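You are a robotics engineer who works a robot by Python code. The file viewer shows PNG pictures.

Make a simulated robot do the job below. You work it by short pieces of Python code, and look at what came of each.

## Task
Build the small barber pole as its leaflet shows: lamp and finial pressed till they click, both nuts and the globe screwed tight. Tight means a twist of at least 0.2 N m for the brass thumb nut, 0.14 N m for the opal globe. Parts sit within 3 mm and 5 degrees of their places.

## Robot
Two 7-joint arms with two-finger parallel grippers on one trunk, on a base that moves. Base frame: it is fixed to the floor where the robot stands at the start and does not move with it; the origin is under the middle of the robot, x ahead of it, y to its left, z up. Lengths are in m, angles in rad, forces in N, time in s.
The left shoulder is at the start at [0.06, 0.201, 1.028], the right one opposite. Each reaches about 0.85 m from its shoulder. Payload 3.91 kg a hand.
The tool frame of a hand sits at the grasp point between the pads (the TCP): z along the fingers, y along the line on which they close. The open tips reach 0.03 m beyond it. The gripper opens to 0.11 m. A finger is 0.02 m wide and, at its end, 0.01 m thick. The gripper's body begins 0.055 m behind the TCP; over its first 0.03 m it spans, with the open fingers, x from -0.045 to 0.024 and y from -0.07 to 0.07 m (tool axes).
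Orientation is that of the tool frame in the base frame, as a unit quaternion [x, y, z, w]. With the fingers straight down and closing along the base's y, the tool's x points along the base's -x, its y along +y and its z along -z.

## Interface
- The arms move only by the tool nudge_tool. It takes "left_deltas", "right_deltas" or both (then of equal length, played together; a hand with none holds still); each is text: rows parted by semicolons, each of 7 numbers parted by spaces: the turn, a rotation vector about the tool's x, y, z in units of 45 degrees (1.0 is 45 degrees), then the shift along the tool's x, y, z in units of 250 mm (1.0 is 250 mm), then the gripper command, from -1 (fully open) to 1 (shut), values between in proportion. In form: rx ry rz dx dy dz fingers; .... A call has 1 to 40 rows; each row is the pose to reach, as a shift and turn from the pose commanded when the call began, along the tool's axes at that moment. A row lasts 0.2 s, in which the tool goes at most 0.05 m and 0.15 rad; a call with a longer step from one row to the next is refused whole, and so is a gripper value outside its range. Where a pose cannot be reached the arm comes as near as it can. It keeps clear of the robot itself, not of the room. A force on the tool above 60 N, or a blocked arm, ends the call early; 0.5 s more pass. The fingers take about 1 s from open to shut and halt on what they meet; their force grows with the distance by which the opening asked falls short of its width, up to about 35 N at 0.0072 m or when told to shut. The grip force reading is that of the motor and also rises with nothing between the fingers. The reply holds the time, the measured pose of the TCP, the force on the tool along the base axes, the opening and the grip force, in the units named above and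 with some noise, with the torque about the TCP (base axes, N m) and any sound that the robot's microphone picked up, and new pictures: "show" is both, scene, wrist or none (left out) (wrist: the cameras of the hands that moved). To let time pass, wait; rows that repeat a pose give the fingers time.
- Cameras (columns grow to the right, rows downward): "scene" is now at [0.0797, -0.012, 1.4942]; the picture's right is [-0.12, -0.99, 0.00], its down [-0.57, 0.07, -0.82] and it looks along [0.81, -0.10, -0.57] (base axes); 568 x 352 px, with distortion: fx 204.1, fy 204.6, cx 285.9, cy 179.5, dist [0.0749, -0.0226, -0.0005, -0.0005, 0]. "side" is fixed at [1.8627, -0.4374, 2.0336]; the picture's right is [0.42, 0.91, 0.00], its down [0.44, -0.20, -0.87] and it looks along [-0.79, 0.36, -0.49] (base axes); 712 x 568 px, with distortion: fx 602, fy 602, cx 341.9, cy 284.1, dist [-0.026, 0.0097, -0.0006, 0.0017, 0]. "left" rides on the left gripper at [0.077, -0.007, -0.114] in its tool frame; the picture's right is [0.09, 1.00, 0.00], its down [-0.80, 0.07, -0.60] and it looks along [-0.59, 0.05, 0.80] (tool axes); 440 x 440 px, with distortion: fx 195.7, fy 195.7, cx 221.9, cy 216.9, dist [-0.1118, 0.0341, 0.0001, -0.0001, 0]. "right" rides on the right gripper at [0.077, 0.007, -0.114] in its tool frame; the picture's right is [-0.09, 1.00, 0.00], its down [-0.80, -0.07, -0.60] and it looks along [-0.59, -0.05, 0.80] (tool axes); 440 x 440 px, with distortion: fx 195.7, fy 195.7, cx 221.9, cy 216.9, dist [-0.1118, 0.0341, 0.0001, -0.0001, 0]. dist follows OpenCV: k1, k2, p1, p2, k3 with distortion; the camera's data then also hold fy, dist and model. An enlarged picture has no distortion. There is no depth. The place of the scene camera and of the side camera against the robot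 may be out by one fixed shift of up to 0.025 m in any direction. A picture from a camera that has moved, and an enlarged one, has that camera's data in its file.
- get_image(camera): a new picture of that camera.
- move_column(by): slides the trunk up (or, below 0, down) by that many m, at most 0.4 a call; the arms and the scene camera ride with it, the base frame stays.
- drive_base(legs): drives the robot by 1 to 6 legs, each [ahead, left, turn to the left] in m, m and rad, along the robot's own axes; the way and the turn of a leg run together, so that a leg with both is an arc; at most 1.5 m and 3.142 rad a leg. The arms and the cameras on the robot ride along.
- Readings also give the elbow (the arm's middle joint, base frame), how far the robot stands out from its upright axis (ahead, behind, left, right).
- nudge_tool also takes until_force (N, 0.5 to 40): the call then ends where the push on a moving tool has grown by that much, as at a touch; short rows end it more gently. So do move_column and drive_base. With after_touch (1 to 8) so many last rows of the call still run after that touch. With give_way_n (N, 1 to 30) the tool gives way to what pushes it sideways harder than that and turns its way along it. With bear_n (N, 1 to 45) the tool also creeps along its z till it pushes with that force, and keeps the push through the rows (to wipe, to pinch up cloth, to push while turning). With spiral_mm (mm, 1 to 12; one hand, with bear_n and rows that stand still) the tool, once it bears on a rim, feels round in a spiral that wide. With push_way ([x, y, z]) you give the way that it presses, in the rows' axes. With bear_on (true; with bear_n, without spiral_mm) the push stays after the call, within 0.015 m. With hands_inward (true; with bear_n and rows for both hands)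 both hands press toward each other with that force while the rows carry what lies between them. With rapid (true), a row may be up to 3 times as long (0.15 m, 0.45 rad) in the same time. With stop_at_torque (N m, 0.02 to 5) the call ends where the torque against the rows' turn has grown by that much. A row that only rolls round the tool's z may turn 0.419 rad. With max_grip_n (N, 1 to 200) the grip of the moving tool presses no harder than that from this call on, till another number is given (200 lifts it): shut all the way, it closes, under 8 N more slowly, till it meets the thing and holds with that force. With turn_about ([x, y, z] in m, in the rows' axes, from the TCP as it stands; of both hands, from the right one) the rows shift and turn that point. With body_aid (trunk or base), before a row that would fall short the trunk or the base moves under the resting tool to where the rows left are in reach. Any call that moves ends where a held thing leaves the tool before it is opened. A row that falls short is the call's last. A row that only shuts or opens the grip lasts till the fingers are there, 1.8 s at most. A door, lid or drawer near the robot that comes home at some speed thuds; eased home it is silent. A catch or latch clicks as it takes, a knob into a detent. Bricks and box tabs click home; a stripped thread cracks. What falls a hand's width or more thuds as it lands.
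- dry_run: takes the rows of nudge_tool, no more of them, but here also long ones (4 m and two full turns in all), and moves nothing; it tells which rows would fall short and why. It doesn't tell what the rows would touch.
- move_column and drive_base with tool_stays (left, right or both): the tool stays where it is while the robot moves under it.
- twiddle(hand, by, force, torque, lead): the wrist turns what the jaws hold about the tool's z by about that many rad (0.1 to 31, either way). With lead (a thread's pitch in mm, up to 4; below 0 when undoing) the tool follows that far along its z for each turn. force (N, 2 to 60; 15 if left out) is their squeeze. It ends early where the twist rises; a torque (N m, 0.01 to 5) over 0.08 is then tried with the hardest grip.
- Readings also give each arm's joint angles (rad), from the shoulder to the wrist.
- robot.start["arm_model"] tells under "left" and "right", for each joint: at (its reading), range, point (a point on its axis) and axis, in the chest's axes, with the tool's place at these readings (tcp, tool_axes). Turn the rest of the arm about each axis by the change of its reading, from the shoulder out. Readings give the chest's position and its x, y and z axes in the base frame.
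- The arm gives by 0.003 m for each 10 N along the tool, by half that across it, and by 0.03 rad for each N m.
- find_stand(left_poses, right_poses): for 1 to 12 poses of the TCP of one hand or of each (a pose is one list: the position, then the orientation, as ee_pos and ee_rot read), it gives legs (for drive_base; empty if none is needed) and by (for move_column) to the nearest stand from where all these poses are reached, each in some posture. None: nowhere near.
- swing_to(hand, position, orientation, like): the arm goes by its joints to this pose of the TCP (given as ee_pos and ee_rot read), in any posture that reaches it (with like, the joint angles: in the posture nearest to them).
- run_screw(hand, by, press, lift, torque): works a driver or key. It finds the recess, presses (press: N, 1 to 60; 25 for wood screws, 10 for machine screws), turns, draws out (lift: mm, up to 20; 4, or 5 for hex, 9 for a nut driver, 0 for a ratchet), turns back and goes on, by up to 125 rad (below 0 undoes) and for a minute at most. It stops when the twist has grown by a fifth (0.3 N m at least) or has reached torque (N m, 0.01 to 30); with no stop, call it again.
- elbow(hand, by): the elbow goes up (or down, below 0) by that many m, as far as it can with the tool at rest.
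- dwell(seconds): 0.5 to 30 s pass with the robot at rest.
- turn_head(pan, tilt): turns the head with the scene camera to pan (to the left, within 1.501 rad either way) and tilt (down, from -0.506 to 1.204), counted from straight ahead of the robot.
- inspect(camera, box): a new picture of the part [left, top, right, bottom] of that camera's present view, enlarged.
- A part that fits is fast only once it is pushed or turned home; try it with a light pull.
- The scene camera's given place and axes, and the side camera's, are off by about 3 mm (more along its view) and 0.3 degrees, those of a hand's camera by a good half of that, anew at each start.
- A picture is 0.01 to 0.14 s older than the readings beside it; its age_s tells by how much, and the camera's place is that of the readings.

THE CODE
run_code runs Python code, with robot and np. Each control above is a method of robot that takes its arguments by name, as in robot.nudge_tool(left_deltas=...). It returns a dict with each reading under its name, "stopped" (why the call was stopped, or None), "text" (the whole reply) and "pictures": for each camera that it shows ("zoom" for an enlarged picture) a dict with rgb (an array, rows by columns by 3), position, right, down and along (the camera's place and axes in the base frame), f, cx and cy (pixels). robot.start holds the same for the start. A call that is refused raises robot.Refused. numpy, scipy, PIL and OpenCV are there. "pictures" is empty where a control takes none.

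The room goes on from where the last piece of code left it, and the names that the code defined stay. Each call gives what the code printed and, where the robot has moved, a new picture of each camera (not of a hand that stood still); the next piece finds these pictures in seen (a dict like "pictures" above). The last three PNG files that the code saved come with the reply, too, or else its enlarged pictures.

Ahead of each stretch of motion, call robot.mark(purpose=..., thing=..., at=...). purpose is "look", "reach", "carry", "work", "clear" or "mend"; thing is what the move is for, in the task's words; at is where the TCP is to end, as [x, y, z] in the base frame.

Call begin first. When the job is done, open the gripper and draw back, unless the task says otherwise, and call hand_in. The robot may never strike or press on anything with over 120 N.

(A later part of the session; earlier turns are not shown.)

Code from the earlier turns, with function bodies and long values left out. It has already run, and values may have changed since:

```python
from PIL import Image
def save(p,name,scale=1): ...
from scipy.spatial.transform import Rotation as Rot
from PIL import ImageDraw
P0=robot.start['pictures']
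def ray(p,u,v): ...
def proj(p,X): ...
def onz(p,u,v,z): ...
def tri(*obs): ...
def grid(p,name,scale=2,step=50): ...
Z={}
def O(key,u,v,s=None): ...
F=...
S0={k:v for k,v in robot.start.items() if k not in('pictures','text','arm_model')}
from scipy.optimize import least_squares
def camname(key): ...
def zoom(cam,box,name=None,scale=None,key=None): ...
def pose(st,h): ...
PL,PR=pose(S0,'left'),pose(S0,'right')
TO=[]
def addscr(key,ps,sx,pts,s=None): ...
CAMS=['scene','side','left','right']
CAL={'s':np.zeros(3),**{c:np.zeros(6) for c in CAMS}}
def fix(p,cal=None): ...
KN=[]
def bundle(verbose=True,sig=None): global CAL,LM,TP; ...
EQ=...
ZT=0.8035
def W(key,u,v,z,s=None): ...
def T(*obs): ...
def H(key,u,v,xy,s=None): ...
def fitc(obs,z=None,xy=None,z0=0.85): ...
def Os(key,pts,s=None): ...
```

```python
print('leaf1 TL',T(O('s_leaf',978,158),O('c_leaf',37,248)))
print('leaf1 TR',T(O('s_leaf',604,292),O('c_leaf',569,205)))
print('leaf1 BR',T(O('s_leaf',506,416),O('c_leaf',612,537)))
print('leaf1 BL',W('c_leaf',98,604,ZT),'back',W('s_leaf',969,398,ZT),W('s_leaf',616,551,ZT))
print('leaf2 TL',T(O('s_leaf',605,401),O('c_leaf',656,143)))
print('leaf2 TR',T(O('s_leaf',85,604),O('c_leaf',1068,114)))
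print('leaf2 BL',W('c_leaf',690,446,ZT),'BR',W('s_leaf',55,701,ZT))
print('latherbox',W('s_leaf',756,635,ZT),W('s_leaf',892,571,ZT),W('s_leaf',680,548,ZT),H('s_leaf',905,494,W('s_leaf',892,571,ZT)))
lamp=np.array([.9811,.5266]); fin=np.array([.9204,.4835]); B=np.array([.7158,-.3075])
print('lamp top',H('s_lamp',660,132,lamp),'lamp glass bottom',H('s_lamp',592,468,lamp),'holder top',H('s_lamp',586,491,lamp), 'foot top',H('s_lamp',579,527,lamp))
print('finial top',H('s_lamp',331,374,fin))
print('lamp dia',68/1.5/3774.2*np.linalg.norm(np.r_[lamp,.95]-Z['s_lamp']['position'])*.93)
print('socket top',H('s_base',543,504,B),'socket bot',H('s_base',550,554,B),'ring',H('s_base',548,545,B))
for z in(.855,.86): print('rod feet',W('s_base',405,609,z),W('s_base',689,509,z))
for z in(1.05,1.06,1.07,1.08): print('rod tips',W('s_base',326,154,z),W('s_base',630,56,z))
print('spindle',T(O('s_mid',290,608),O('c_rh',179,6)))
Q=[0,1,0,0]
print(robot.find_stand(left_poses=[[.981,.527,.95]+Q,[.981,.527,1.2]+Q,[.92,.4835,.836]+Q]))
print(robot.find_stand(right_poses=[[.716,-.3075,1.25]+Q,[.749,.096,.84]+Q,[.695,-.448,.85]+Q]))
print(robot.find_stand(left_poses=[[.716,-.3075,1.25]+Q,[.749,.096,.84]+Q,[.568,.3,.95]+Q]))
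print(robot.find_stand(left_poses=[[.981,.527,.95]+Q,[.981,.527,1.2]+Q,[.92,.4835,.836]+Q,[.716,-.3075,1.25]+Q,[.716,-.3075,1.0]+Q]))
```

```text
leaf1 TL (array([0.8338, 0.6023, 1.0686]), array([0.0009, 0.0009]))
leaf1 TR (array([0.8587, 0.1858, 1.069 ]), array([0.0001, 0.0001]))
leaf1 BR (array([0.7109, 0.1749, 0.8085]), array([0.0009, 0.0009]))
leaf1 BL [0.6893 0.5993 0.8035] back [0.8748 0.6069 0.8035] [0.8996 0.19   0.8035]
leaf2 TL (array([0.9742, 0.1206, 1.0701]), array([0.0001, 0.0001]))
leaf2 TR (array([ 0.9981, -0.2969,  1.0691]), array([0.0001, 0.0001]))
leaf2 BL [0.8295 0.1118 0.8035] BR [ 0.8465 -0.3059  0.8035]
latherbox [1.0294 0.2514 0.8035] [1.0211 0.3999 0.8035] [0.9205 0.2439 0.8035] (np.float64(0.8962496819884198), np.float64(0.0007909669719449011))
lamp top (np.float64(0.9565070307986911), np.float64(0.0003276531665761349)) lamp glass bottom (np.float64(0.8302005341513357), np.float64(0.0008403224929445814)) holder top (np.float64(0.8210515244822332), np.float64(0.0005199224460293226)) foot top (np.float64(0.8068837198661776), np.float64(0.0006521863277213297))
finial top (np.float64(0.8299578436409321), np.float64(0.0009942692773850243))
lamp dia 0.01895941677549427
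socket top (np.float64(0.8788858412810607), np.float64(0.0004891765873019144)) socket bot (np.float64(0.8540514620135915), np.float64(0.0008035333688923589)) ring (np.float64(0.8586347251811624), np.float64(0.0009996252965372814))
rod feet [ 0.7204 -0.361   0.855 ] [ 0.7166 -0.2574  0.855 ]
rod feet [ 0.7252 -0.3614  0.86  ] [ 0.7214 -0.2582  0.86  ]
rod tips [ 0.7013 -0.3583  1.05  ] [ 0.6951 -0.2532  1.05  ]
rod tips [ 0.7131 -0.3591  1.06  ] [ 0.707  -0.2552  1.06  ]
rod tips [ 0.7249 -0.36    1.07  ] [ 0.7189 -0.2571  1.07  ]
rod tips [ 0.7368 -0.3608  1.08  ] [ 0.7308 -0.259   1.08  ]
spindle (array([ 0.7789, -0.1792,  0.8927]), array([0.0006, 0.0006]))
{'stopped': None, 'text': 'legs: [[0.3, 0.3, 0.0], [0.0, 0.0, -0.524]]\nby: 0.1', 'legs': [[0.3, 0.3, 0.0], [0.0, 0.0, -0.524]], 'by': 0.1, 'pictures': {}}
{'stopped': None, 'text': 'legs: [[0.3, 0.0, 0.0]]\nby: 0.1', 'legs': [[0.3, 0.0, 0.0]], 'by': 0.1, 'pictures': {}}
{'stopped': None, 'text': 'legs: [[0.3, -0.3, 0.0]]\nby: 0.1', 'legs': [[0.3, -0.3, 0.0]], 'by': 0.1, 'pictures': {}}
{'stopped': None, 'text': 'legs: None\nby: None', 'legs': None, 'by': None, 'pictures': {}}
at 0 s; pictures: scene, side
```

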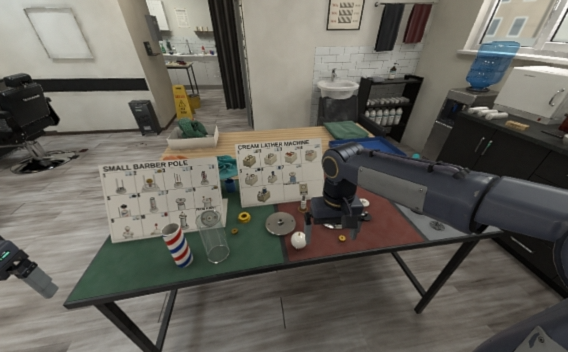

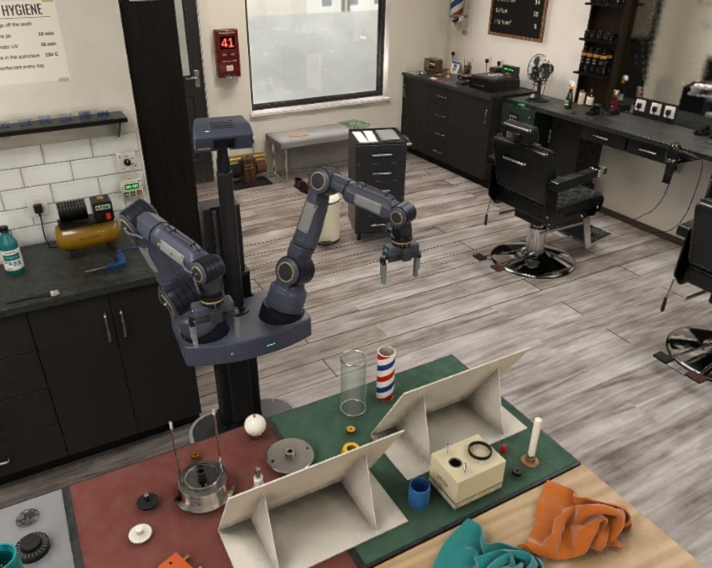

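```python
zoom('side',[110,180,330,440],'a.png',key='s_body')
zoom('side',[470,380,560,470],'b.png',key='s_rib')
for i in range(3):
    r=robot.get_image(camera='right'); print([k for k in r], r['pictures']['right']['position'],r['pictures']['right']['along'])
print(r['text'])
AM=robot.start['arm_model']
def fk(h,q):
    m=AM[h]; R=np.eye(3); t=np.zeros(3); pts=[]
    for i in range(7):
        p=np.array(m['point'][i]); a=np.array(m['axis'][i]); a=a/np.linalg.norm(a)
        pts.append(R@p+t)
        Ri=Rot.from_rotvec(a*(q[i]-m['at'][i])).as_matrix()
        t=t+R@(p-Ri@p); R=R@Ri
    return R@np.array(m['tcp'])+t, R@np.array(m['tool_axes']).T, np.array(pts)
def ik(h,pos,Rm,q0,base=(0,0,0),cz=1.14):
    Rb=Rot.from_euler('z',base[2]).as_matrix(); tb=np.array([base[0],base[1],cz])
    p=Rb.T@(np.array(pos)-tb); Rt=Rb.T@Rm; rg=np.array(AM[h]['range']); q0=np.clip(q0,rg[:,0]+.06,rg[:,1]-.06)
    def res(q):
        t,R,_=fk(h,q); return np.r_[(t-p)*10,Rot.from_matrix(R@Rt.T).as_rotvec()*2,(q-q0)*.02]
    o=least_squares(res,q0,bounds=(rg[:,0]+.05,rg[:,1]-.05))
    return o.x,np.linalg.norm(o.fun[:6])/10,(Rb@fk(h,o.x)[2].T).T+tb
RD=np.diag([-1.,1,-1])
def ori(yaw,tilt=0):
    # yaw in degrees about the vertical; tilt leans the wrist back toward the camera's side
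    return Rot.from_euler('z',yaw,degrees=True).as_matrix()@Rot.from_euler('y',-tilt,degrees=True).as_matrix()@RD
print(ori(0,30))
qR=np.array(S0['right_joint angles']); qL=np.array(S0['left_joint angles'])
for base in [(0.24,0.05,0),(0.26,0.0,0)]:
    print(base)
    for n,p,R in [('wheel',[.738,.09,.84],ori(30,32)),('wheel place',[.705,-.3075,.89],ori(2,32)),('lamp',[.716,-.3075,1.05],ori(45)),('drum',[.568,.299,.965],ori(60)),('drum up',[.568,.25,1.22],ori(60)),('over',[.716,-.3075,1.27],ori(45)),('cap',[.695,-.448,.85],ori(0)),('glass',[.58,.183,.98],ori(60)),('plate',[.696,-.064,.85],ori(0)),('nutR',[.587,-.302,.836],ori(0)),('nutL',[.674,.131,.836],ori(40)),('globe',[.573,-.123,.86],ori(0))]:
        q,e,pts=ik('right',p,R,qR,base); print(n,q.round(2),round(e,4),pts[3].round(2))
```

```text
['stopped', 'text', 'taken', 'pictures'] [ 0.334  -0.1638  1.1895] [ 0.5914 -0.0534 -0.8046]
['stopped', 'text', 'taken', 'pictures'] [ 0.334  -0.1638  1.1895] [ 0.5914 -0.0534 -0.8046]
['stopped', 'text', 'taken', 'pictures'] [ 0.334  -0.1638  1.1895] [ 0.5914 -0.0534 -0.8046]
taken
[[-0.866  0.     0.5  ]
 [ 0.     1.     0.   ]
 [-0.5    0.    -0.866]]
(0.24, 0.05, 0)
wheel [-0.67  1.25 -0.37  1.77 -0.19 -0.24  0.19] 0.0001 [ 0.55 -0.    1.31]
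wheel place [ 0.37  0.68 -0.21  2.02 -0.6  -0.24  0.01] 0.0001 [ 0.5  -0.31  1.36]
lamp [ 0.37  0.47  0.16  1.57 -0.48  1.07 -0.79] 0.0 [ 0.44 -0.31  1.4 ]
drum [-0.84  1.24  0.3   1.26 -0.56  1.05  0.32] 0.0 [0.51 0.03 1.33]
drum up [-0.87  0.86  0.39  1.06 -0.42  1.6   0.18] 0.0 [ 0.46 -0.04  1.41]
over [ 0.17  0.34  0.15  1.08 -0.4   1.7  -0.88] 0.0 [ 0.41 -0.28  1.43]
cap [ 0.71  0.87  0.07  1.38 -0.51  0.73 -0.31] 0.0 [ 0.5  -0.38  1.29]
glass [-0.64  0.98  0.32  1.66 -0.63  0.92  0.3 ] 0.0 [ 0.52 -0.06  1.37]
plate [-0.21  1.01 -0.1   1.76 -0.58  0.5   0.68] 0.0 [ 0.58 -0.16  1.33]
nutR [ 0.38  0.75 -0.2   2.04 -0.76  0.25  0.21] 0.0001 [ 0.51 -0.32  1.34]
nutL [-0.47  1.28  0.12  1.48 -0.69  0.69  0.42] 0.0 [ 0.59 -0.05  1.28]
globe [-0.35  0.87 -0.39  2.23 -0.47  0.12  0.55] 0.0001 [ 0.54 -0.14  1.37]
(0.26, 0.0, 0)
wheel [-0.83  1.31 -0.4   1.73 -0.12 -0.2   0.3 ] 0.0001 [ 0.54 -0.    1.3 ]
wheel place [ 0.14  0.71 -0.35  2.16 -0.4  -0.37 -0.05] 0.0001 [ 0.54 -0.32  1.37]
lamp [ 0.27  0.42  0.16  1.71 -0.49  1.02 -0.65] 0.0 [ 0.45 -0.34  1.42]
drum [-0.94  1.34  0.3   1.06 -0.52  1.13  0.32] 0.0 [0.51 0.02 1.3 ]
drum up [-0.98  0.98  0.36  0.87 -0.41  1.66  0.22] 0.0001 [ 0.48 -0.05  1.4 ]
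over [ 0.07  0.26  0.15  1.24 -0.39  1.67 -0.75] 0.0 [ 0.41 -0.32  1.44]
cap [ 0.63  0.81  0.04  1.58 -0.56  0.62 -0.17] 0.0 [ 0.52 -0.42  1.31]
glass [-0.75  1.07  0.32  1.54 -0.6   0.96  0.35] 0.0 [ 0.54 -0.07  1.36]
plate [-0.35  1.05 -0.11  1.78 -0.54  0.48  0.78] 0.0 [ 0.59 -0.17  1.33]
nutR [ 0.12  0.8  -0.38  2.17 -0.67  0.09  0.29] 0.0001 [ 0.56 -0.31  1.35]
nutL [-0.57  1.34  0.13  1.4  -0.65  0.73  0.48] 0.0 [ 0.6  -0.06  1.27]
globe [-0.54  0.94 -0.38  2.27 -0.33  0.08  0.62] 0.0001 [ 0.55 -0.14  1.38]
at 0 s; pictures: a.png, b.png
```

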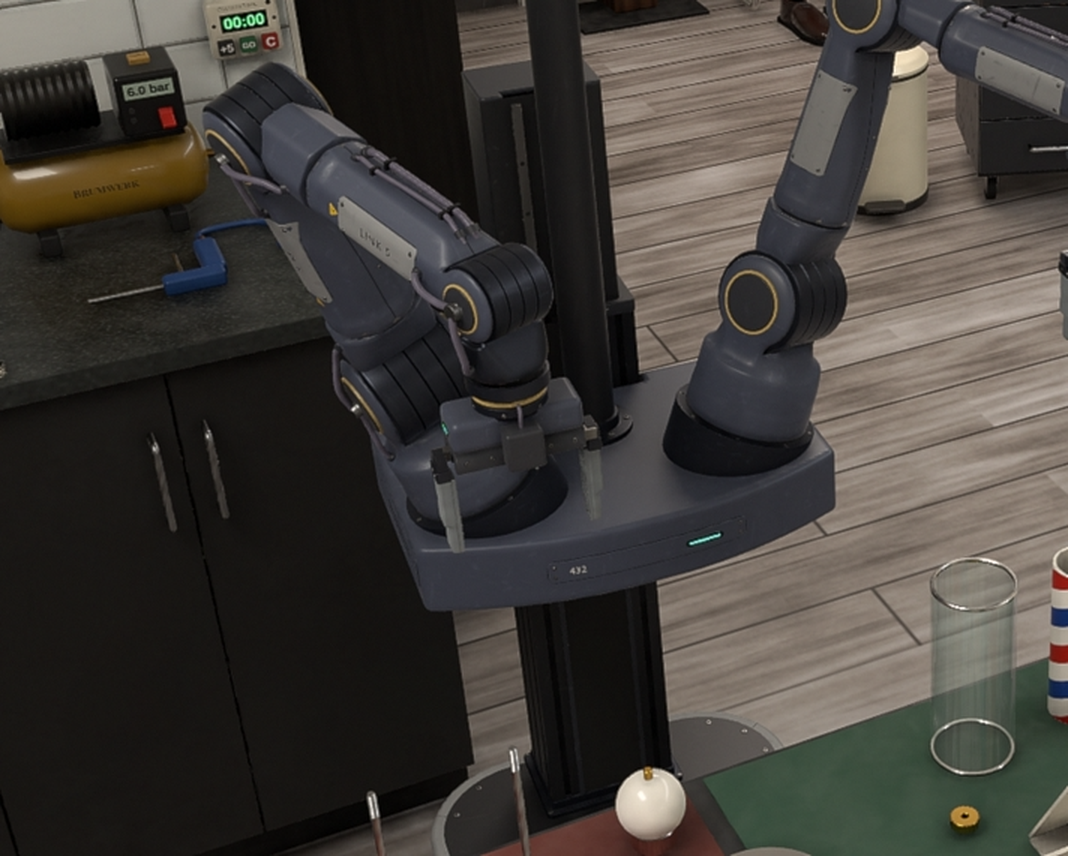

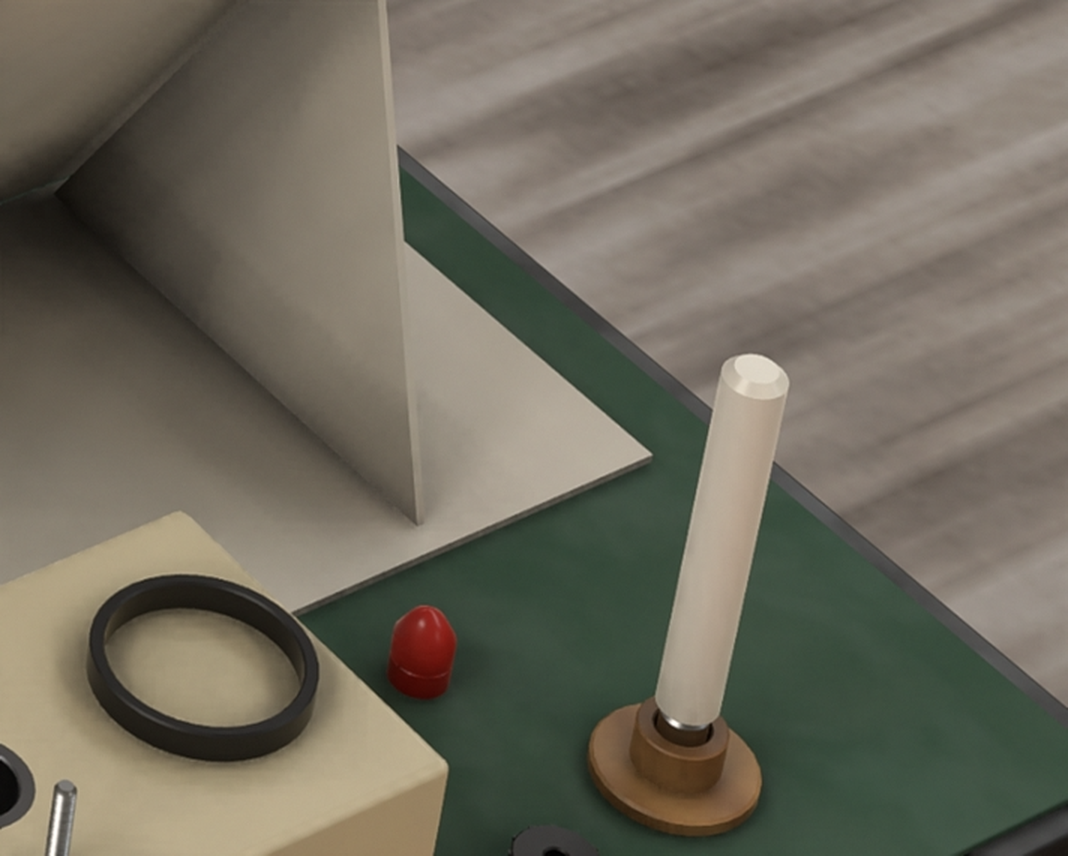

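```python
for z in(.76,.78,.80,.82): print(z,W('s_body',430,611,z),W('s_body',835,506,z),W('s_body',660,581,z))
print('foot',W('s_body',432,840,0.1),W('s_body',780,742,0.1))
print('rib',W('s_rib',419,524,.806),W('s_rib',57,190,.806),'nutK',W('s_lamp',461,620,.818))
print('table corners',W('s_lamp',1062,550,.80),W('l_self',772,452,.80,2.5),W('s_leaf',747,178,.80))
print('leg foot',W('l_self',617,230,.0,2.5),W('l_self',617,230,.03,2.5))
for base,cz in [((0.16,0.0,0),1.028),((0.20,0.0,0),1.028)]:
    print(base)
    for n,p,R in [('wheel',[.738,.09,.84],ori(30,30)),('mid',[.66,-.1,1.0],ori(15,30)),('wheel pre',[.705,-.3075,.95],ori(2,30)),('wheel place',[.705,-.3075,.89],ori(2,30))]:
        q,e,pts=ik('right',p,R,qR,base,cz); print(n,q.round(2),round(e,4),pts[3].round(2),pts[5].round(2))
for base,cz in [((0.66,0.93,-1.0),1.12),((0.8,0.95,-1.3),1.12),((0.9,0.95,-1.571),1.12),((0.55,0.88,-0.8),1.12)]:
    print(base)
    hd=np.degrees(base[2])
    for h,n,p,R in [('right','lamp',[.981,.5266,.95],ori(hd+15)),('right','lamp up',[.981,.5266,1.25],ori(hd+15)),('left','fin -90',[.9204,.4835,.837],ori(-90)),('left','fin -120',[.9204,.4835,.837],ori(-120)),('left','fin -160',[.9204,.4835,.837],ori(-160)),('left','fin up',[.9204,.4835,1.1],ori(-120))]:
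        q,e,pts=ik(h,p,R,qR if h=='right' else qL,base,cz); print(n,q.round(2),round(e,4),pts[3].round(2),pts[5].round(2))
```

```text
0.76 [ 0.097  -0.2236  0.76  ] [0.0913 0.2424 0.76  ] [0.1473 0.0149 0.76  ]
0.78 [ 0.1248 -0.227   0.78  ] [0.1192 0.2317 0.78  ] [0.1743 0.0077 0.78  ]
0.8 [ 0.1526 -0.2304  0.8   ] [0.1471 0.2209 0.8   ] [0.2013 0.0005 0.8   ]
0.82 [ 0.1804 -0.2339  0.82  ] [0.175  0.2101 0.82  ] [ 0.2283 -0.0067  0.82  ]
foot [-0.2943 -0.2198  0.1   ] [-0.2851  0.2901  0.1   ]
rib [0.8701 0.5226 0.806 ] [0.6945 0.5124 0.806 ] nutK [1.0037 0.4645 0.818 ]
table corners [1.0422 0.6539 0.8   ] [0.4659 0.6157 0.8   ] [0.4669 0.6186 0.8   ]
leg foot [0.5045 0.574  0.    ] [0.4985 0.5712 0.03  ]
(0.16, 0.0, 0)
wheel [-0.5   1.09 -0.04  1.42 -0.72  0.35  0.53] 0.0001 [ 0.48 -0.12  1.23] [0.65 0.04 1.02]
mid [-0.26  0.38  0.1   1.89 -0.74  0.57  0.57] 0.0 [ 0.34 -0.28  1.33] [ 0.56 -0.13  1.18]
wheel pre [ 0.22  0.41  0.05  1.77 -0.53  0.43  0.12] 0.0 [ 0.35 -0.34  1.31] [ 0.6  -0.31  1.13]
wheel place [ 0.21  0.53 -0.02  1.81 -0.64  0.26  0.22] 0.0 [ 0.39 -0.34  1.29] [ 0.6  -0.31  1.07]
(0.2, 0.0, 0)
wheel [-0.63  1.04 -0.17  1.58 -0.67  0.24  0.6 ] 0.0001 [ 0.49 -0.1   1.25] [0.65 0.04 1.02]
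mid [-0.29  0.29  0.11  2.02 -0.79  0.56  0.66] 0.0001 [ 0.35 -0.29  1.34] [ 0.56 -0.13  1.18]
wheel pre [ 0.21  0.31  0.02  1.92 -0.53  0.37  0.12] 0.0 [ 0.36 -0.33  1.32] [ 0.6  -0.31  1.13]
wheel place [ 0.18  0.45 -0.09  1.96 -0.66  0.18  0.24] 0.0001 [ 0.4  -0.33  1.31] [ 0.6  -0.31  1.07]
(0.66, 0.93, -1.0)
lamp [-0.43  1.07  0.13  1.28 -0.49  1.03  0.55] 0.0 [0.72 0.58 1.32] [0.98 0.53 1.16]
lamp up [-0.61  0.9   0.17  0.62 -0.41  1.85  0.4 ] 0.0001 [0.7  0.63 1.37] [0.98 0.53 1.45]
fin -90 [-0.37  1.24  0.01  1.31 -0.48  0.78  0.18] 0.0 [0.96 0.7  1.26] [0.92 0.48 1.04]
fin -120 [-0.3   1.25  0.12  1.31 -0.63  0.82 -0.25] 0.0 [0.98 0.7  1.25] [0.92 0.48 1.04]
fin -160 [-0.23  1.26  0.25  1.31 -0.78  0.87 -0.87] 0.0 [1.   0.71 1.24] [0.92 0.48 1.04]
fin up [-0.4   0.85  0.26  1.17 -0.49  1.38 -0.35] 0.0 [0.97 0.79 1.36] [0.92 0.48 1.3 ]
(0.8, 0.95, -1.3)
lamp [-0.49  0.99  0.13  1.49 -0.5   0.93  0.67] 0.0 [0.75 0.62 1.34] [0.98 0.53 1.16]
lamp up [-0.64  0.74  0.22  0.92 -0.39  1.75  0.54] 0.0001 [0.71 0.67 1.4 ] [0.98 0.53 1.45]
fin -90 [-0.45  1.18 -0.1   1.49 -0.37  0.66  0.45] 0.0001 [1.   0.65 1.29] [0.92 0.48 1.04]
fin -120 [-0.36  1.17  0.03  1.49 -0.57  0.7   0.06] 0.0 [1.03 0.65 1.28] [0.92 0.48 1.04]
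fin -160 [-0.25  1.19  0.19  1.49 -0.78  0.77 -0.51] 0.0 [1.06 0.65 1.27] [0.92 0.48 1.04]
fin up [-0.4   0.74  0.25  1.35 -0.47  1.31 -0.01] 0.0 [1.07 0.75 1.39] [0.92 0.48 1.31]
(0.9, 0.95, -1.571)
lamp [-0.56  0.98  0.13  1.56 -0.5   0.9   0.76] 0.0 [0.77 0.65 1.35] [0.98 0.53 1.16]
lamp up [-0.69  0.71  0.24  1.   -0.37  1.72  0.63] 0.0 [0.74 0.72 1.41] [0.98 0.53 1.45]
fin -90 [-0.49  1.13 -0.22  1.6  -0.24  0.57  0.59] 0.0001 [1.01 0.62 1.31] [0.92 0.48 1.04]
fin -120 [-0.38  1.12 -0.07  1.6  -0.48  0.6   0.25] 0.0001 [1.04 0.61 1.3 ] [0.92 0.48 1.04]
fin -160 [-0.25  1.12  0.12  1.6  -0.75  0.68 -0.26] 0.0 [1.08 0.6  1.28] [0.92 0.48 1.04]
fin up [-0.37  0.65  0.22  1.47 -0.45  1.27  0.23] 0.0 [1.12 0.7  1.4 ] [0.92 0.48 1.31]
(0.55, 0.88, -0.8)
lamp [-0.42  1.18  0.13  1.05 -0.47  1.14  0.47] 0.0 [0.7  0.55 1.29] [0.98 0.53 1.16]
lamp up [-0.67  1.1  -0.26  0.25 -0.08  1.96  0.24] 0.0067 [0.7  0.61 1.33] [0.97 0.53 1.45]
fin -90 [-0.3   1.27  0.06  1.22 -0.53  0.85 -0.05] 0.0 [0.91 0.72 1.25] [0.92 0.48 1.04]
fin -120 [-0.25  1.28  0.16  1.22 -0.65  0.88 -0.51] 0.0 [0.92 0.72 1.24] [0.92 0.48 1.04]
fin -160 [-0.19  1.29  0.27  1.22 -0.78  0.93 -1.14] 0.0 [0.94 0.73 1.23] [0.92 0.48 1.04]
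fin up [-0.36  0.89  0.27  1.07 -0.51  1.42 -0.6 ] 0.0 [0.9  0.79 1.35] [0.92 0.48 1.3 ]
at 0 s; pictures: none, as the robot has not moved
```

```python
for k in P0: P0[k]['cam']=k
for uv in [(193,0),(197,30),(208,47),(225,54),(260,53),(300,44),(316,30),(326,0)]: print(onz(fix(P0['right']),*uv,0.15),onz(fix(P0['right']),*uv,0.25))
for uv in [(33,0),(42,35),(60,60),(110,68),(150,67),(168,58),(175,35),(176,0)]: print('L',onz(fix(P0['left']),*uv,0.15),onz(fix(P0['left']),*uv,0.25))
from scipy.spatial.transform import Slerp
from scipy.interpolate import PchipInterpolator
ST=dict(S0); GR={'left':-1.,'right':-1.}
def g(w): return float(np.clip(1-2*w/0.11,-1,1))
def upd(r,hs=('left','right'),quiet=False):
    global LAST
    LAST=r
    for k,v in r.items():
        if k not in('pictures','text'): ST[k]=v
    if not quiet:
        for h in hs:
            t,R=pose(ST,h); e=Rot.from_matrix(R@RD.T).as_euler('ZYX',degrees=True)
            print(f"t={ST['t']} {h} pos",t,'yaw,pitch,roll',e.round(2),'F',ST[h+'_force'],'T',ST[h+'_ft_torque'],'w',ST[h+'_gripper_width'],'ff',ST[h+'_finger_force'],'q',ST[h+'_joint angles'])
        ex={k:v for k,v in r.items() if k not in S0 and k not in('pictures','text')}
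        if r.get('stopped') or ex: print('  stopped:',r.get('stopped'),ex)
    return r
def path(h,wps,step=0.04,rstep=0.12,ease=True,blend=0.03):
    """wps: list of (pos,R or None,grip or None). Rounded corners, eased ends."""
    t0,R0=pose(ST,h); Ps=[t0];Rs=[R0];Gs=[GR[h]]
    for w in wps:
        w=list(w)+[None]*(3-len(w))
        Ps.append(np.array(w[0],float)); Rs.append(Rs[-1] if w[1] is None else w[1]); Gs.append(Gs[-1] if w[2] is None else w[2])
    Ps=np.array(Ps); RR=Rot.from_matrix(np.array(Rs))
    d=[max(np.linalg.norm(Ps[i+1]-Ps[i])/step,(RR[i].inv()*RR[i+1]).magnitude()/rstep,1e-3) for i in range(len(Ps)-1)]
    s=np.r_[0,np.cumsum(d)]; L=s[-1]
    if ease and L>1.5:
        n=int(np.ceil(L+1.2)); w=np.ones(n); w[0]=.55; w[-1]=.35; w[-2]=min(w[-2],.9)
    else: n=max(1,int(np.ceil(L-1e-6))); w=np.ones(n)
    u=np.cumsum(w)/w.sum()*L; u[-1]=L; sl=Slerp(s,RR); out=[]
    for x in u:
        hw=min(blend/step,x,L-x); xs=np.clip(np.linspace(x-hw,x+hw,9),0,L)
        p=np.array([np.interp(xs,s,Ps[:,k]).mean() for k in range(3)])
        out.append((p,sl(xs).mean().as_matrix(),float(np.interp(x,s,Gs))))
    return out
def rows(h,pl):
    t0,R0=pose(ST,h)
    return '; '.join(' '.join(f'{v:.5f}' for v in [*(Rot.from_matrix(R0.T@R).as_rotvec()/(np.pi/4)),*(R0.T@(p-t0)/.25),gg]) for p,R,gg in pl)
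def play(h,pl,**kw):
    r=robot.nudge_tool(**{h+'_deltas':rows(h,pl)},**kw); GR[h]=pl[-1][2]; return upd(r,[h])
def move(h,wps,step=0.04,rstep=0.12,ease=True,blend=0.03,hold=0,**kw):
    pl=path(h,wps,step,rstep,ease,blend); return play(h,pl+[pl[-1]]*hold,**kw)
def move2(wl,wr,step=0.04,rstep=0.12,blend=0.03,**kw):
    a=path('left',wl,step,rstep,True,blend); b=path('right',wr,step,rstep,True,blend); n=max(len(a),len(b))
    a+=[a[-1]]*(n-len(a)); b+=[b[-1]]*(n-len(b))
    r=robot.nudge_tool(left_deltas=rows('left',a),right_deltas=rows('right',b),**kw); GR['left']=a[-1][2]; GR['right']=b[-1][2]; return upd(r)
def dry(h,wps,**kw):
    pl=path(h,wps,**kw); print(len(pl),'rows:',robot.dry_run(**{h+'_deltas':rows(h,pl)})['text'])
def grip(h,v,n=1,**kw):
    r=robot.nudge_tool(**{h+'_deltas':'; '.join([f'0 0 0 0 0 0 {v:.4f}']*n)},**kw); GR[h]=v; return upd(r,[h])
def mark(purpose,thing,at): robot.mark(purpose=purpose,thing=thing,at=[round(float(x),4) for x in at])
def body(): print('base',ST['robot x, y, heading'],'chest',ST['chest position'],ST['chest axes'],ST['trunk travel left (down, up)'])
Rw=ori(28,30); wheel=np.array([.749,.0962])
tip=np.r_[wheel,ZT+.0155]+0.003*np.r_[np.cos(np.radians(28)),np.sin(np.radians(28)),0]
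Pw=tip-0.03*Rw[:,2]; print(Pw)
mark('reach','yellow drive wheel',Pw)
upd(robot.drive_base(legs=[[0.17,0,0]])); body()
```

```text
[ 0.0635 -0.2498  0.15  ] [ 0.0896 -0.2415  0.25  ]
[ 0.1498 -0.2484  0.15  ] [ 0.1676 -0.2402  0.25  ]
[ 0.2097 -0.2108  0.15  ] [ 0.2216 -0.2063  0.25  ]
[ 0.2406 -0.1415  0.15  ] [ 0.2496 -0.1436  0.25  ]
[0.249  0.0079 0.15  ] [ 0.2572 -0.0086  0.25  ]
[0.2293 0.1765 0.15  ] [0.2394 0.1438 0.25  ]
[0.1889 0.2365 0.15  ] [0.2029 0.198  0.25  ]
[0.1095 0.2569 0.15  ] [0.1311 0.2165 0.25  ]
L [ 0.0727 -0.2845  0.15  ] [ 0.0906 -0.2141  0.25  ]
L [ 0.1605 -0.3073  0.15  ] [ 0.1701 -0.2346  0.25  ]
L [ 0.2335 -0.2703  0.15  ] [ 0.2362 -0.2012  0.25  ]
L [ 0.2479 -0.0506  0.15  ] [ 0.2493 -0.0023  0.25  ]
L [0.2343 0.1337 0.15  ] [0.2369 0.1646 0.25  ]
L [0.1957 0.2167 0.15  ] [0.202  0.2398 0.25  ]
L [0.1136 0.2501 0.15  ] [0.1277 0.27   0.25  ]
L [0.01   0.2587 0.15  ] [0.0338 0.2778 0.25  ]
[0.7384 0.0906 0.845 ]
t=1.8 left pos [0.5091 0.4673 1.0945] yaw,pitch,roll [-0.    0.23 -0.11] F [0.1, 0.8, -0.7] T [0.0, 0.0, 0.03] w 0.1099 ff 0.1 q [0.543, 0.021, 0.033, 1.518, -0.307, 1.435, -0.492]
t=1.8 right pos [ 0.5816 -0.1717  1.074 ] yaw,pitch,roll [-0.11  0.34 -0.11] F [0.6, -0.4, 0.0] T [0.0, 0.0, -0.02] w 0.1099 ff 0.1 q [-0.197, 0.225, 0.143, 1.688, -0.368, 1.368, 0.438]
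base [0.1689, -0.001, 0.003] chest [0.1714, 0.0004, 1.0273] [[1.0, 0.0, -0.0016], [0.0, 1.0, -0.0005], [0.0016, 0.0005, 1.0]] [-0.472, 0.118]
at 2 s; pictures: scene, right, left, side
```

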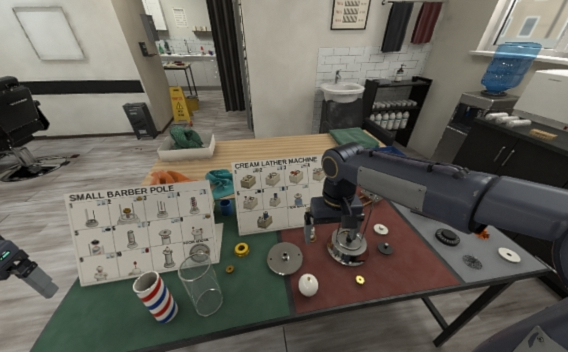

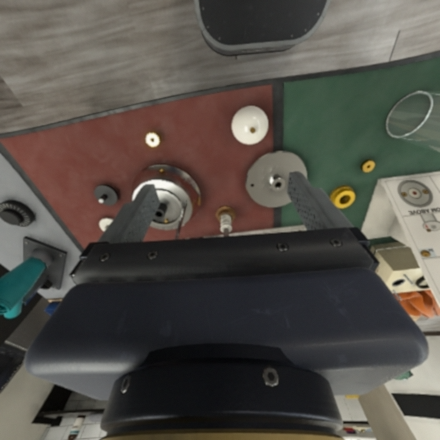

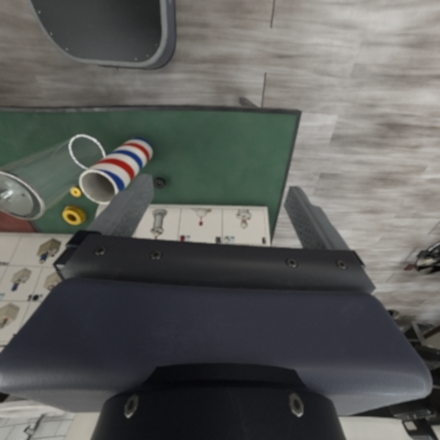

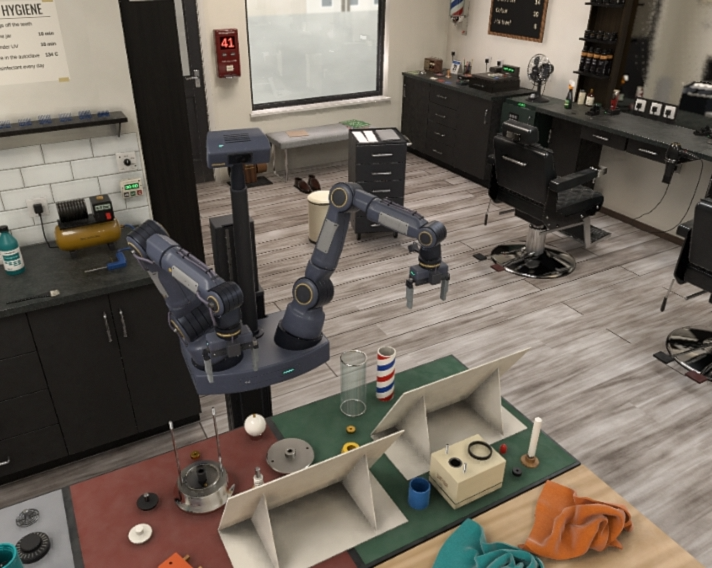

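```python
def cur(cam):
    p=robot.get_image(camera=cam)['pictures'][cam]; p['cam']=cam; return p
def look(cam,X,half,name=None,key=None,scale=None):
    p=cur(cam); u,v=proj(fix(p),np.array(X,float)); Hh,Ww=p['rgb'].shape[:2]
    hp=half*p['f']/((np.array(X)-p['position'])@p['along'])
    hp=max(hp,6)
    return zoom(cam,[max(0,u-hp),max(0,v-hp),min(Ww,u+hp),min(Hh,v+hp)],name,scale,key)
print({k:(v['position'],v['along']) for k,v in seen.items()})
look('scene',[.716,-.3075,.95],.14,'a.png','c1_base')
look('right',[.70,-.3075,.86],.11,'b.png','r1_base')
look('scene',[.72,.07,.82],.08,'c.png','c1_wheel');
```

```text
{'scene': (array([ 0.2491, -0.012 ,  1.4942]), array([ 0.8138, -0.0969, -0.573 ])), 'right': (array([ 0.5038, -0.1636,  1.1885]), array([ 0.5904, -0.0537, -0.8053])), 'left': (array([0.4333, 0.4608, 1.2104]), array([ 0.5895,  0.0523, -0.8061])), 'side': (array([ 1.8627, -0.4374,  2.0336]), array([-0.794 ,  0.3644, -0.4867]))}
at 2 s; pictures: a.png, b.png, c.png
```

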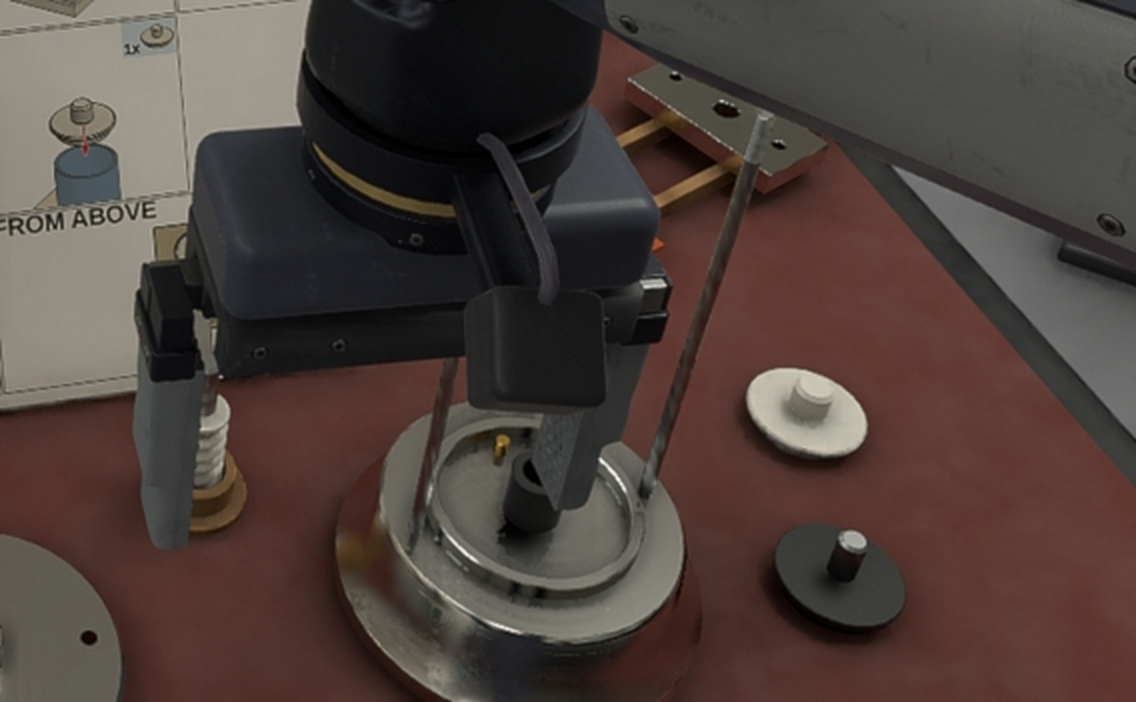

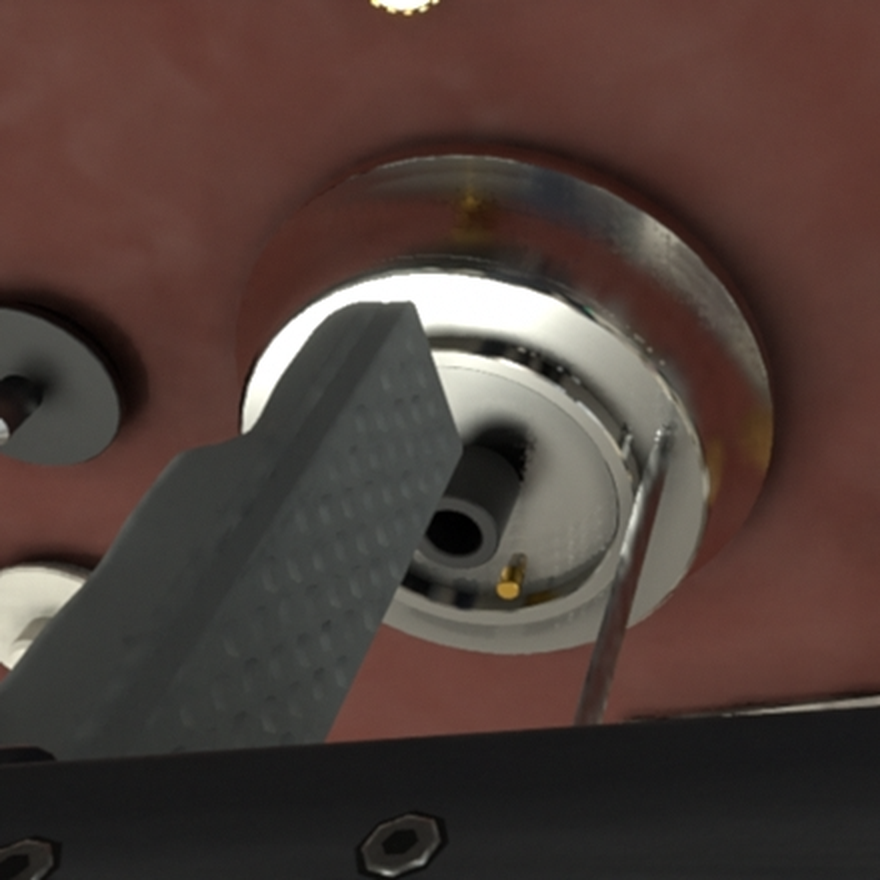

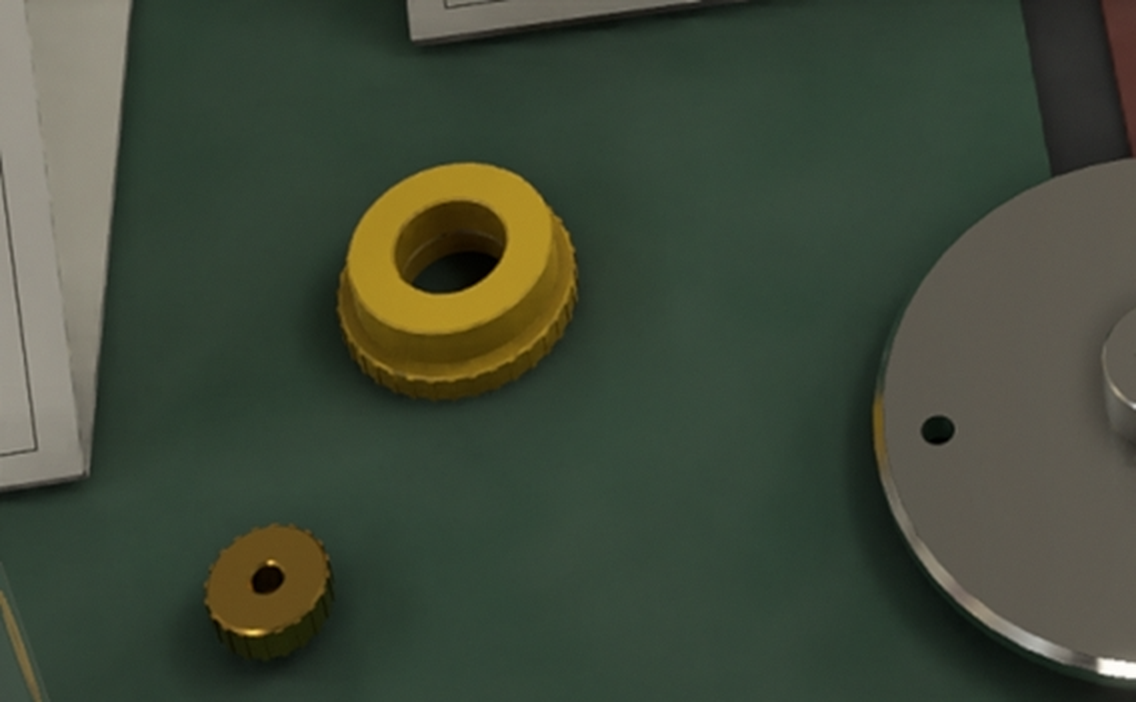

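```python
F['socket']=[O('s_base',543,504),O('r1_base',454,533)]
F['pinion']=[O('s_base',574.5,598),O('r1_base',508,587),O('c1_base',502.5,441)]
F['rodR']=[O('s_base',325.5,153),O('c1_base',767,116)]
F['cap_pin'].append(O('c1_base',852,540.5))
F['plate_hR'].append(O('c1_base',89,637.5))
F['plate_hL'].append(O('c1_wheel',938,430))
F['nutL'].append(O('c1_wheel',267.5,578))
F['wheel'].append(O('c1_wheel',451,247.5))
bundle(2)
print('wheel flange top',fitc(Os('c1_wheel',[(345,330),(380,368),(440,381),(510,365),(560,322),(577,270)]),xy=LM['wheel'],z0=.81))
print('wheel bottom',fitc(Os('c1_wheel',[(375,381),(440,400),(510,384),(555,347)]),xy=LM['wheel'],z0=.80))
print('wheel top',fitc(Os('c1_wheel',[(347,268),(380,197),(465,163),(552,225),(520,300),(435,334)]),z=LM['wheel'][2]))
print('socket',fitc(Os('s_base',[(509,506),(543,478),(578,502),(545,529)])+Os('r1_base',[(450,497),(497,540),(463,569)]),z=LM['socket'][2]))
print('socket hole',fitc(Os('r1_base',[(425,528),(450,510),(483,538),(460,557)]),z=LM['socket'][2]))
def ring(X,r,n=60):
    a=np.linspace(0,2*np.pi,n); return np.array(X)+r*np.c_[np.cos(a),np.sin(a),0*a]
def over(key,circs,name,scale=None):
    p=Z[key] if isinstance(key,str) else key; s=scale or (1.5 if p['cam']=='side' else 2)
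    im=Image.fromarray(p['rgb']); im=im.resize((int(im.width*s),int(im.height*s)),Image.LANCZOS); d=ImageDraw.Draw(im)
    for X,r in circs:
        for u,v in (proj(fix(p),ring(X,r,40))+.5)*s-.5: d.ellipse([u-1,v-1,u+1,v+1],fill=(0,255,255))
    im.save(name)
w=LM['wheel']
over('c1_wheel',[(w,.023),(w-[0,0,.013],.027),(w-[0,0,.021],.027)],'a.png')
```

```text
nutR s_base [-0.2 -0.2] [-0.1 -0.2]
nutR c_mid [-0.1 -0. ] [-0.1 -0. ]
nutR r_mid [0.  0.2] [0.  0.1]
globe_c s_mid [ 0.6 -0. ] [ 0.3 -0. ]
globe_c c_mid [ 0.4 -0.6] [ 0.3 -0.4]
globe_c r_mid [-0.2 -0.7] [-0.1 -0.4]
globe_tip s_mid [-0.2  0.1] [-0.1  0.1]
globe_tip c_mid [0.4 0.9] [0.3 0.6]
globe_tip r_mid [0.7 1. ] [0.4 0.5]
plate_hub s_mid [0. 0.] [0. 0.]
plate_hub c_mid [0.1 0.3] [0.  0.2]
plate_hub l_left [0.  0.3] [0.  0.6]
plate_hL s_mid [-0.  -0.2] [-0.  -0.1]
plate_hL c_mid [ 0.2 -0.1] [ 0.2 -0.1]
plate_hL l_left [ 0.1 -0.5] [ 0.2 -0.8]
plate_hL c1_wheel [-0.1 -0.3] [-0.1 -0.2]
plate_hR s_mid [-0.1 -0.1] [-0.1 -0.1]
plate_hR c_mid [-0.  -0.1] [-0. -0.]
plate_hR l_left [ 0.3 -0.1] [ 0.5 -0.2]
plate_hR c1_base [ 0.1 -0. ] [ 0.1 -0. ]
nutL s_left [-0.1  0.3] [-0.1  0.2]
nutL c_left [-0.   0.2] [-0.   0.2]
nutL c1_wheel [-0.1 -0. ] [-0. -0.]
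wheel s_left [-0.5  0.2] [-0.3  0.1]
wheel c_left [-0.  0.] [-0.  0.]
wheel c1_wheel [-0.4 -0.1] [-0.2 -0.1]
glass_bot s_left [ 0.  -0.3] [ 0.  -0.2]
glass_bot c_left [-0.3  0.1] [-0.3  0.1]
glass_bot r_left [-0.4  0.2] [-0.3  0.2]
glass_top s_left [ 0.  -0.1] [ 0. -0.]
glass_top c_left [-0.   0.1] [-0.   0.1]
drum_top s_left [ 0.1 -0.1] [ 0.1 -0.1]
drum_top c_left [0.1 0.1] [0.1 0.1]
redcorner c_mid [ 0.  -0.2] [ 0.  -0.1]
redcorner r_mid [ 0.  -0.2] [ 0.  -0.1]
greencorner s_mid [-0.1  0.7] [-0.1  0.4]
greencorner r_mid [ 0.7 -0.2] [ 0.4 -0.1]
greencorner l_left [-0.4  0.1] [-0.7  0.1]
cap_pin s_base [0.2 0.1] [0.1 0. ]
cap_pin c_rh [ 0.1 -0.1] [ 0.  -0.1]
cap_pin c1_base [0.2 0.1] [0.2 0.1]
socket s_base [0.1 0. ] [0.1 0. ]
socket r1_base [-0.1 -0. ] [-0.1 -0. ]
pinion s_base [0.1 0. ] [0.1 0. ]
pinion r1_base [-0.1  0.1] [-0.1  0.1]
pinion c1_base [-0.   0.2] [-0.   0.2]
rodR s_base [-0.2 -0.1] [-0.1 -0. ]
rodR c1_base [-0.2  0. ] [-0.2  0. ]
tool o r_self [-0.1 -0.5]
tool i r_self [-0.1 -0.4]
tool i r_self [-0.1  0.4]
tool o r_self [-0.1  0.4]
tool o l_self [ 0.1 -0.5]
tool i l_self [-0.2  0. ]
tool i l_self [-0.2 -0.1]
tool o l_self [-0.   0.3]
tool i c_rh [-0.2 -0.1]
tool o c_rh [ 0.2 -0.2]
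tool o s_rh [-0.  -0.1]
tool i s_rh [-0.2 -0.2]
tool i s_rh [-0.3  0.2]
tool o s_rh [0.3 0.5]
tool o s_lh [-0.1 -0.4]
tool i s_lh [-0.  -0.3]
tool o s_lh [0.3 0.2]
tool t s_lh [-0.2  0.3]
tool t s_lh [-0.1  0.4]
tool t s_rh [ 0.9 -0.3]
tool t s_rh [ 0.1 -0.4]
tool t c_rh [-1.2  0.6]
tool t c_rh [ 0.5 -0.1]
tool t r_self [-0.5 -0.1]
tool t r_self [0.7 0. ]
tool t l_self [0.2 0.4]
tool t l_self [1.2 0.2]
cost 12.25344906685036 {'s': array([-0.0061, -0.0022, -0.0076]), 'scene': array([-0.0007,  0.0002, -0.0002, -0.0042, -0.0005, -0.0007]), 'side': array([-0.0007,  0.0001, -0.001 ,  0.0007,  0.0003,  0.0001]), 'left': array([-0.0003, -0.0009,  0.    ,  0.0013,  0.0004,  0.0005]), 'right': array([ 0.0002,  0.001 , -0.0009, -0.0016,  0.0002,  0.0018])} [ 0.0228  0.046   0.0253 -0.0647  0.0089  0.0605  0.0296]
nutR [ 0.5865 -0.3019  0.8183] [0.6 0.4 0.9]
globe_c [ 0.5732 -0.1229  0.8451] [0.5 0.4 0.9]
globe_tip [ 0.5726 -0.1229  0.8838] [0.5 0.3 0.9]
plate_hub [ 0.6965 -0.064   0.8312] [0.6 0.4 1. ]
plate_hL [ 0.6933 -0.0122  0.8176] [0.5 0.4 0.9]
plate_hR [ 0.6998 -0.116   0.8176] [0.6 0.4 0.9]
nutL [0.6739 0.1307 0.8185] [0.6 0.5 0.9]
wheel [0.7488 0.0961 0.8242] [0.6 0.5 1. ]
glass_bot [0.5801 0.1835 0.8053] [0.6 0.6 1. ]
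glass_top [0.5802 0.1834 0.9906] [0.6 0.5 0.9]
drum_top [0.5683 0.2991 0.9719] [0.7 0.6 1. ]
redcorner [ 0.5167 -0.0792  0.8025] [0.7 0.4 1. ]
greencorner [ 0.5157 -0.0585  0.8025] [0.6 0.4 1. ]
cap_pin [ 0.6951 -0.4475  0.8376] [0.7 0.4 1. ]
socket [ 0.715  -0.3079  0.8781] [0.6 0.4 1. ]
pinion [ 0.7463 -0.3059  0.8611] [0.6 0.4 0.9]
rodR [ 0.7174 -0.3597  1.0642] [0.6 0.4 0.9]
wheel flange top (array([0.7488, 0.096 , 0.8121, 0.0272]), np.float64(0.41))
wheel bottom (array([0.7488, 0.0961, 0.805 , 0.0269]), np.float64(0.19))
wheel top (array([0.749 , 0.0961, 0.8242, 0.0232]), np.float64(0.03))
socket (array([ 0.7149, -0.308 ,  0.8781,  0.0119]), np.float64(0.44))
socket hole (array([ 0.7152, -0.3079,  0.8781,  0.0075]), np.float64(0.05))
at 2 s; pictures: a.png
```

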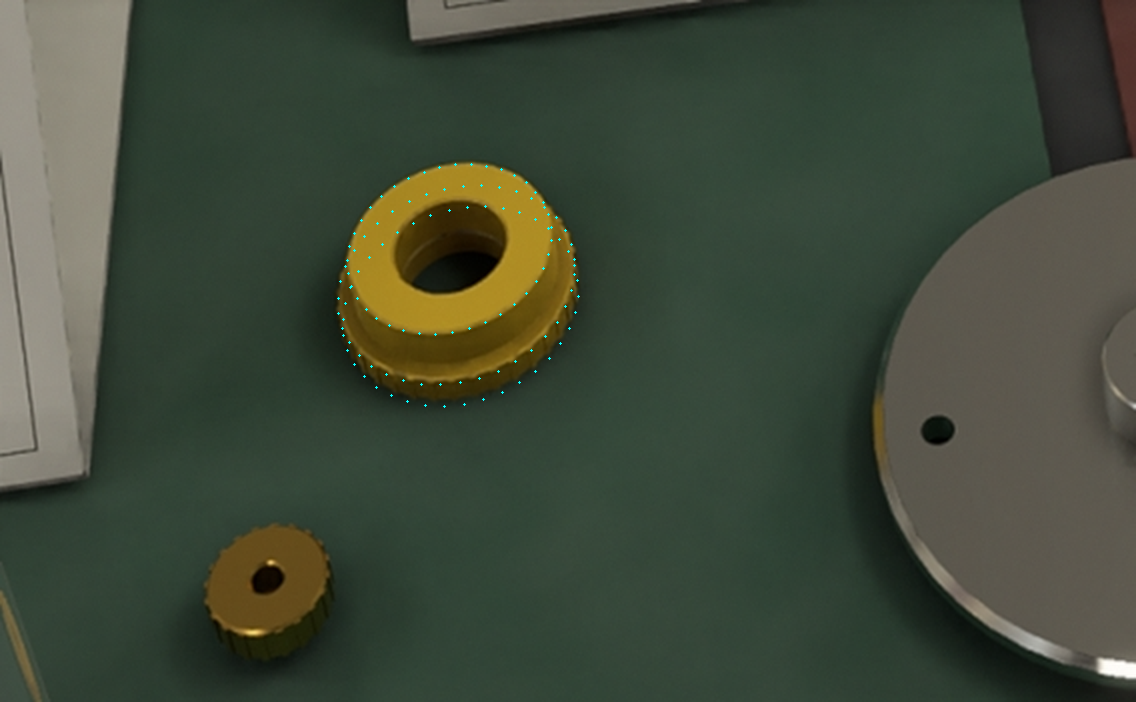

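```python
ZT=0.8045
wheel=LM['wheel'][:2]; fw=np.r_[np.cos(np.radians(28)),np.sin(np.radians(28)),0]
Pw=np.r_[wheel,.8182]+0.0045*fw-0.03*Rw[:,2]
wp=[([.68,.04,.99],ori(25,26),g(.075)),(Pw+[0,0,.07]-.012*fw,Rw,g(.068)),(Pw+[0,0,.025],Rw)]
dry('right',wp)
mark('reach','yellow drive wheel',Pw)
move('right',wp); print(Pw+[0,0,.025]); body()
look('right',LM['wheel'],.05,'a.png','r2_wheel');
```

```text
12 rows: every row is in reach
t=5.2 right pos [0.7374 0.092  0.8704] yaw,pitch,roll [ 28.04 -30.11   0.01] F [-0.1, -0.1, 0.2] T [0.0, 0.01, -0.01] w 0.0681 ff 0.0 q [-0.496, 1.007, 0.035, 1.468, -0.853, 0.424, 0.682]
  stopped: None {"right joints allow a turn about the tool's z of": [3.84, -3.84]}
[0.7395 0.0912 0.8692]
base [0.1687, -0.001, 0.003] chest [0.1712, 0.0016, 1.0269] [[1.0, 0.0, -0.0017], [0.0, 1.0, -0.0012], [0.0017, 0.0012, 1.0]] [-0.472, 0.118]
at 5 s; pictures: scene, right, side, a.png
```

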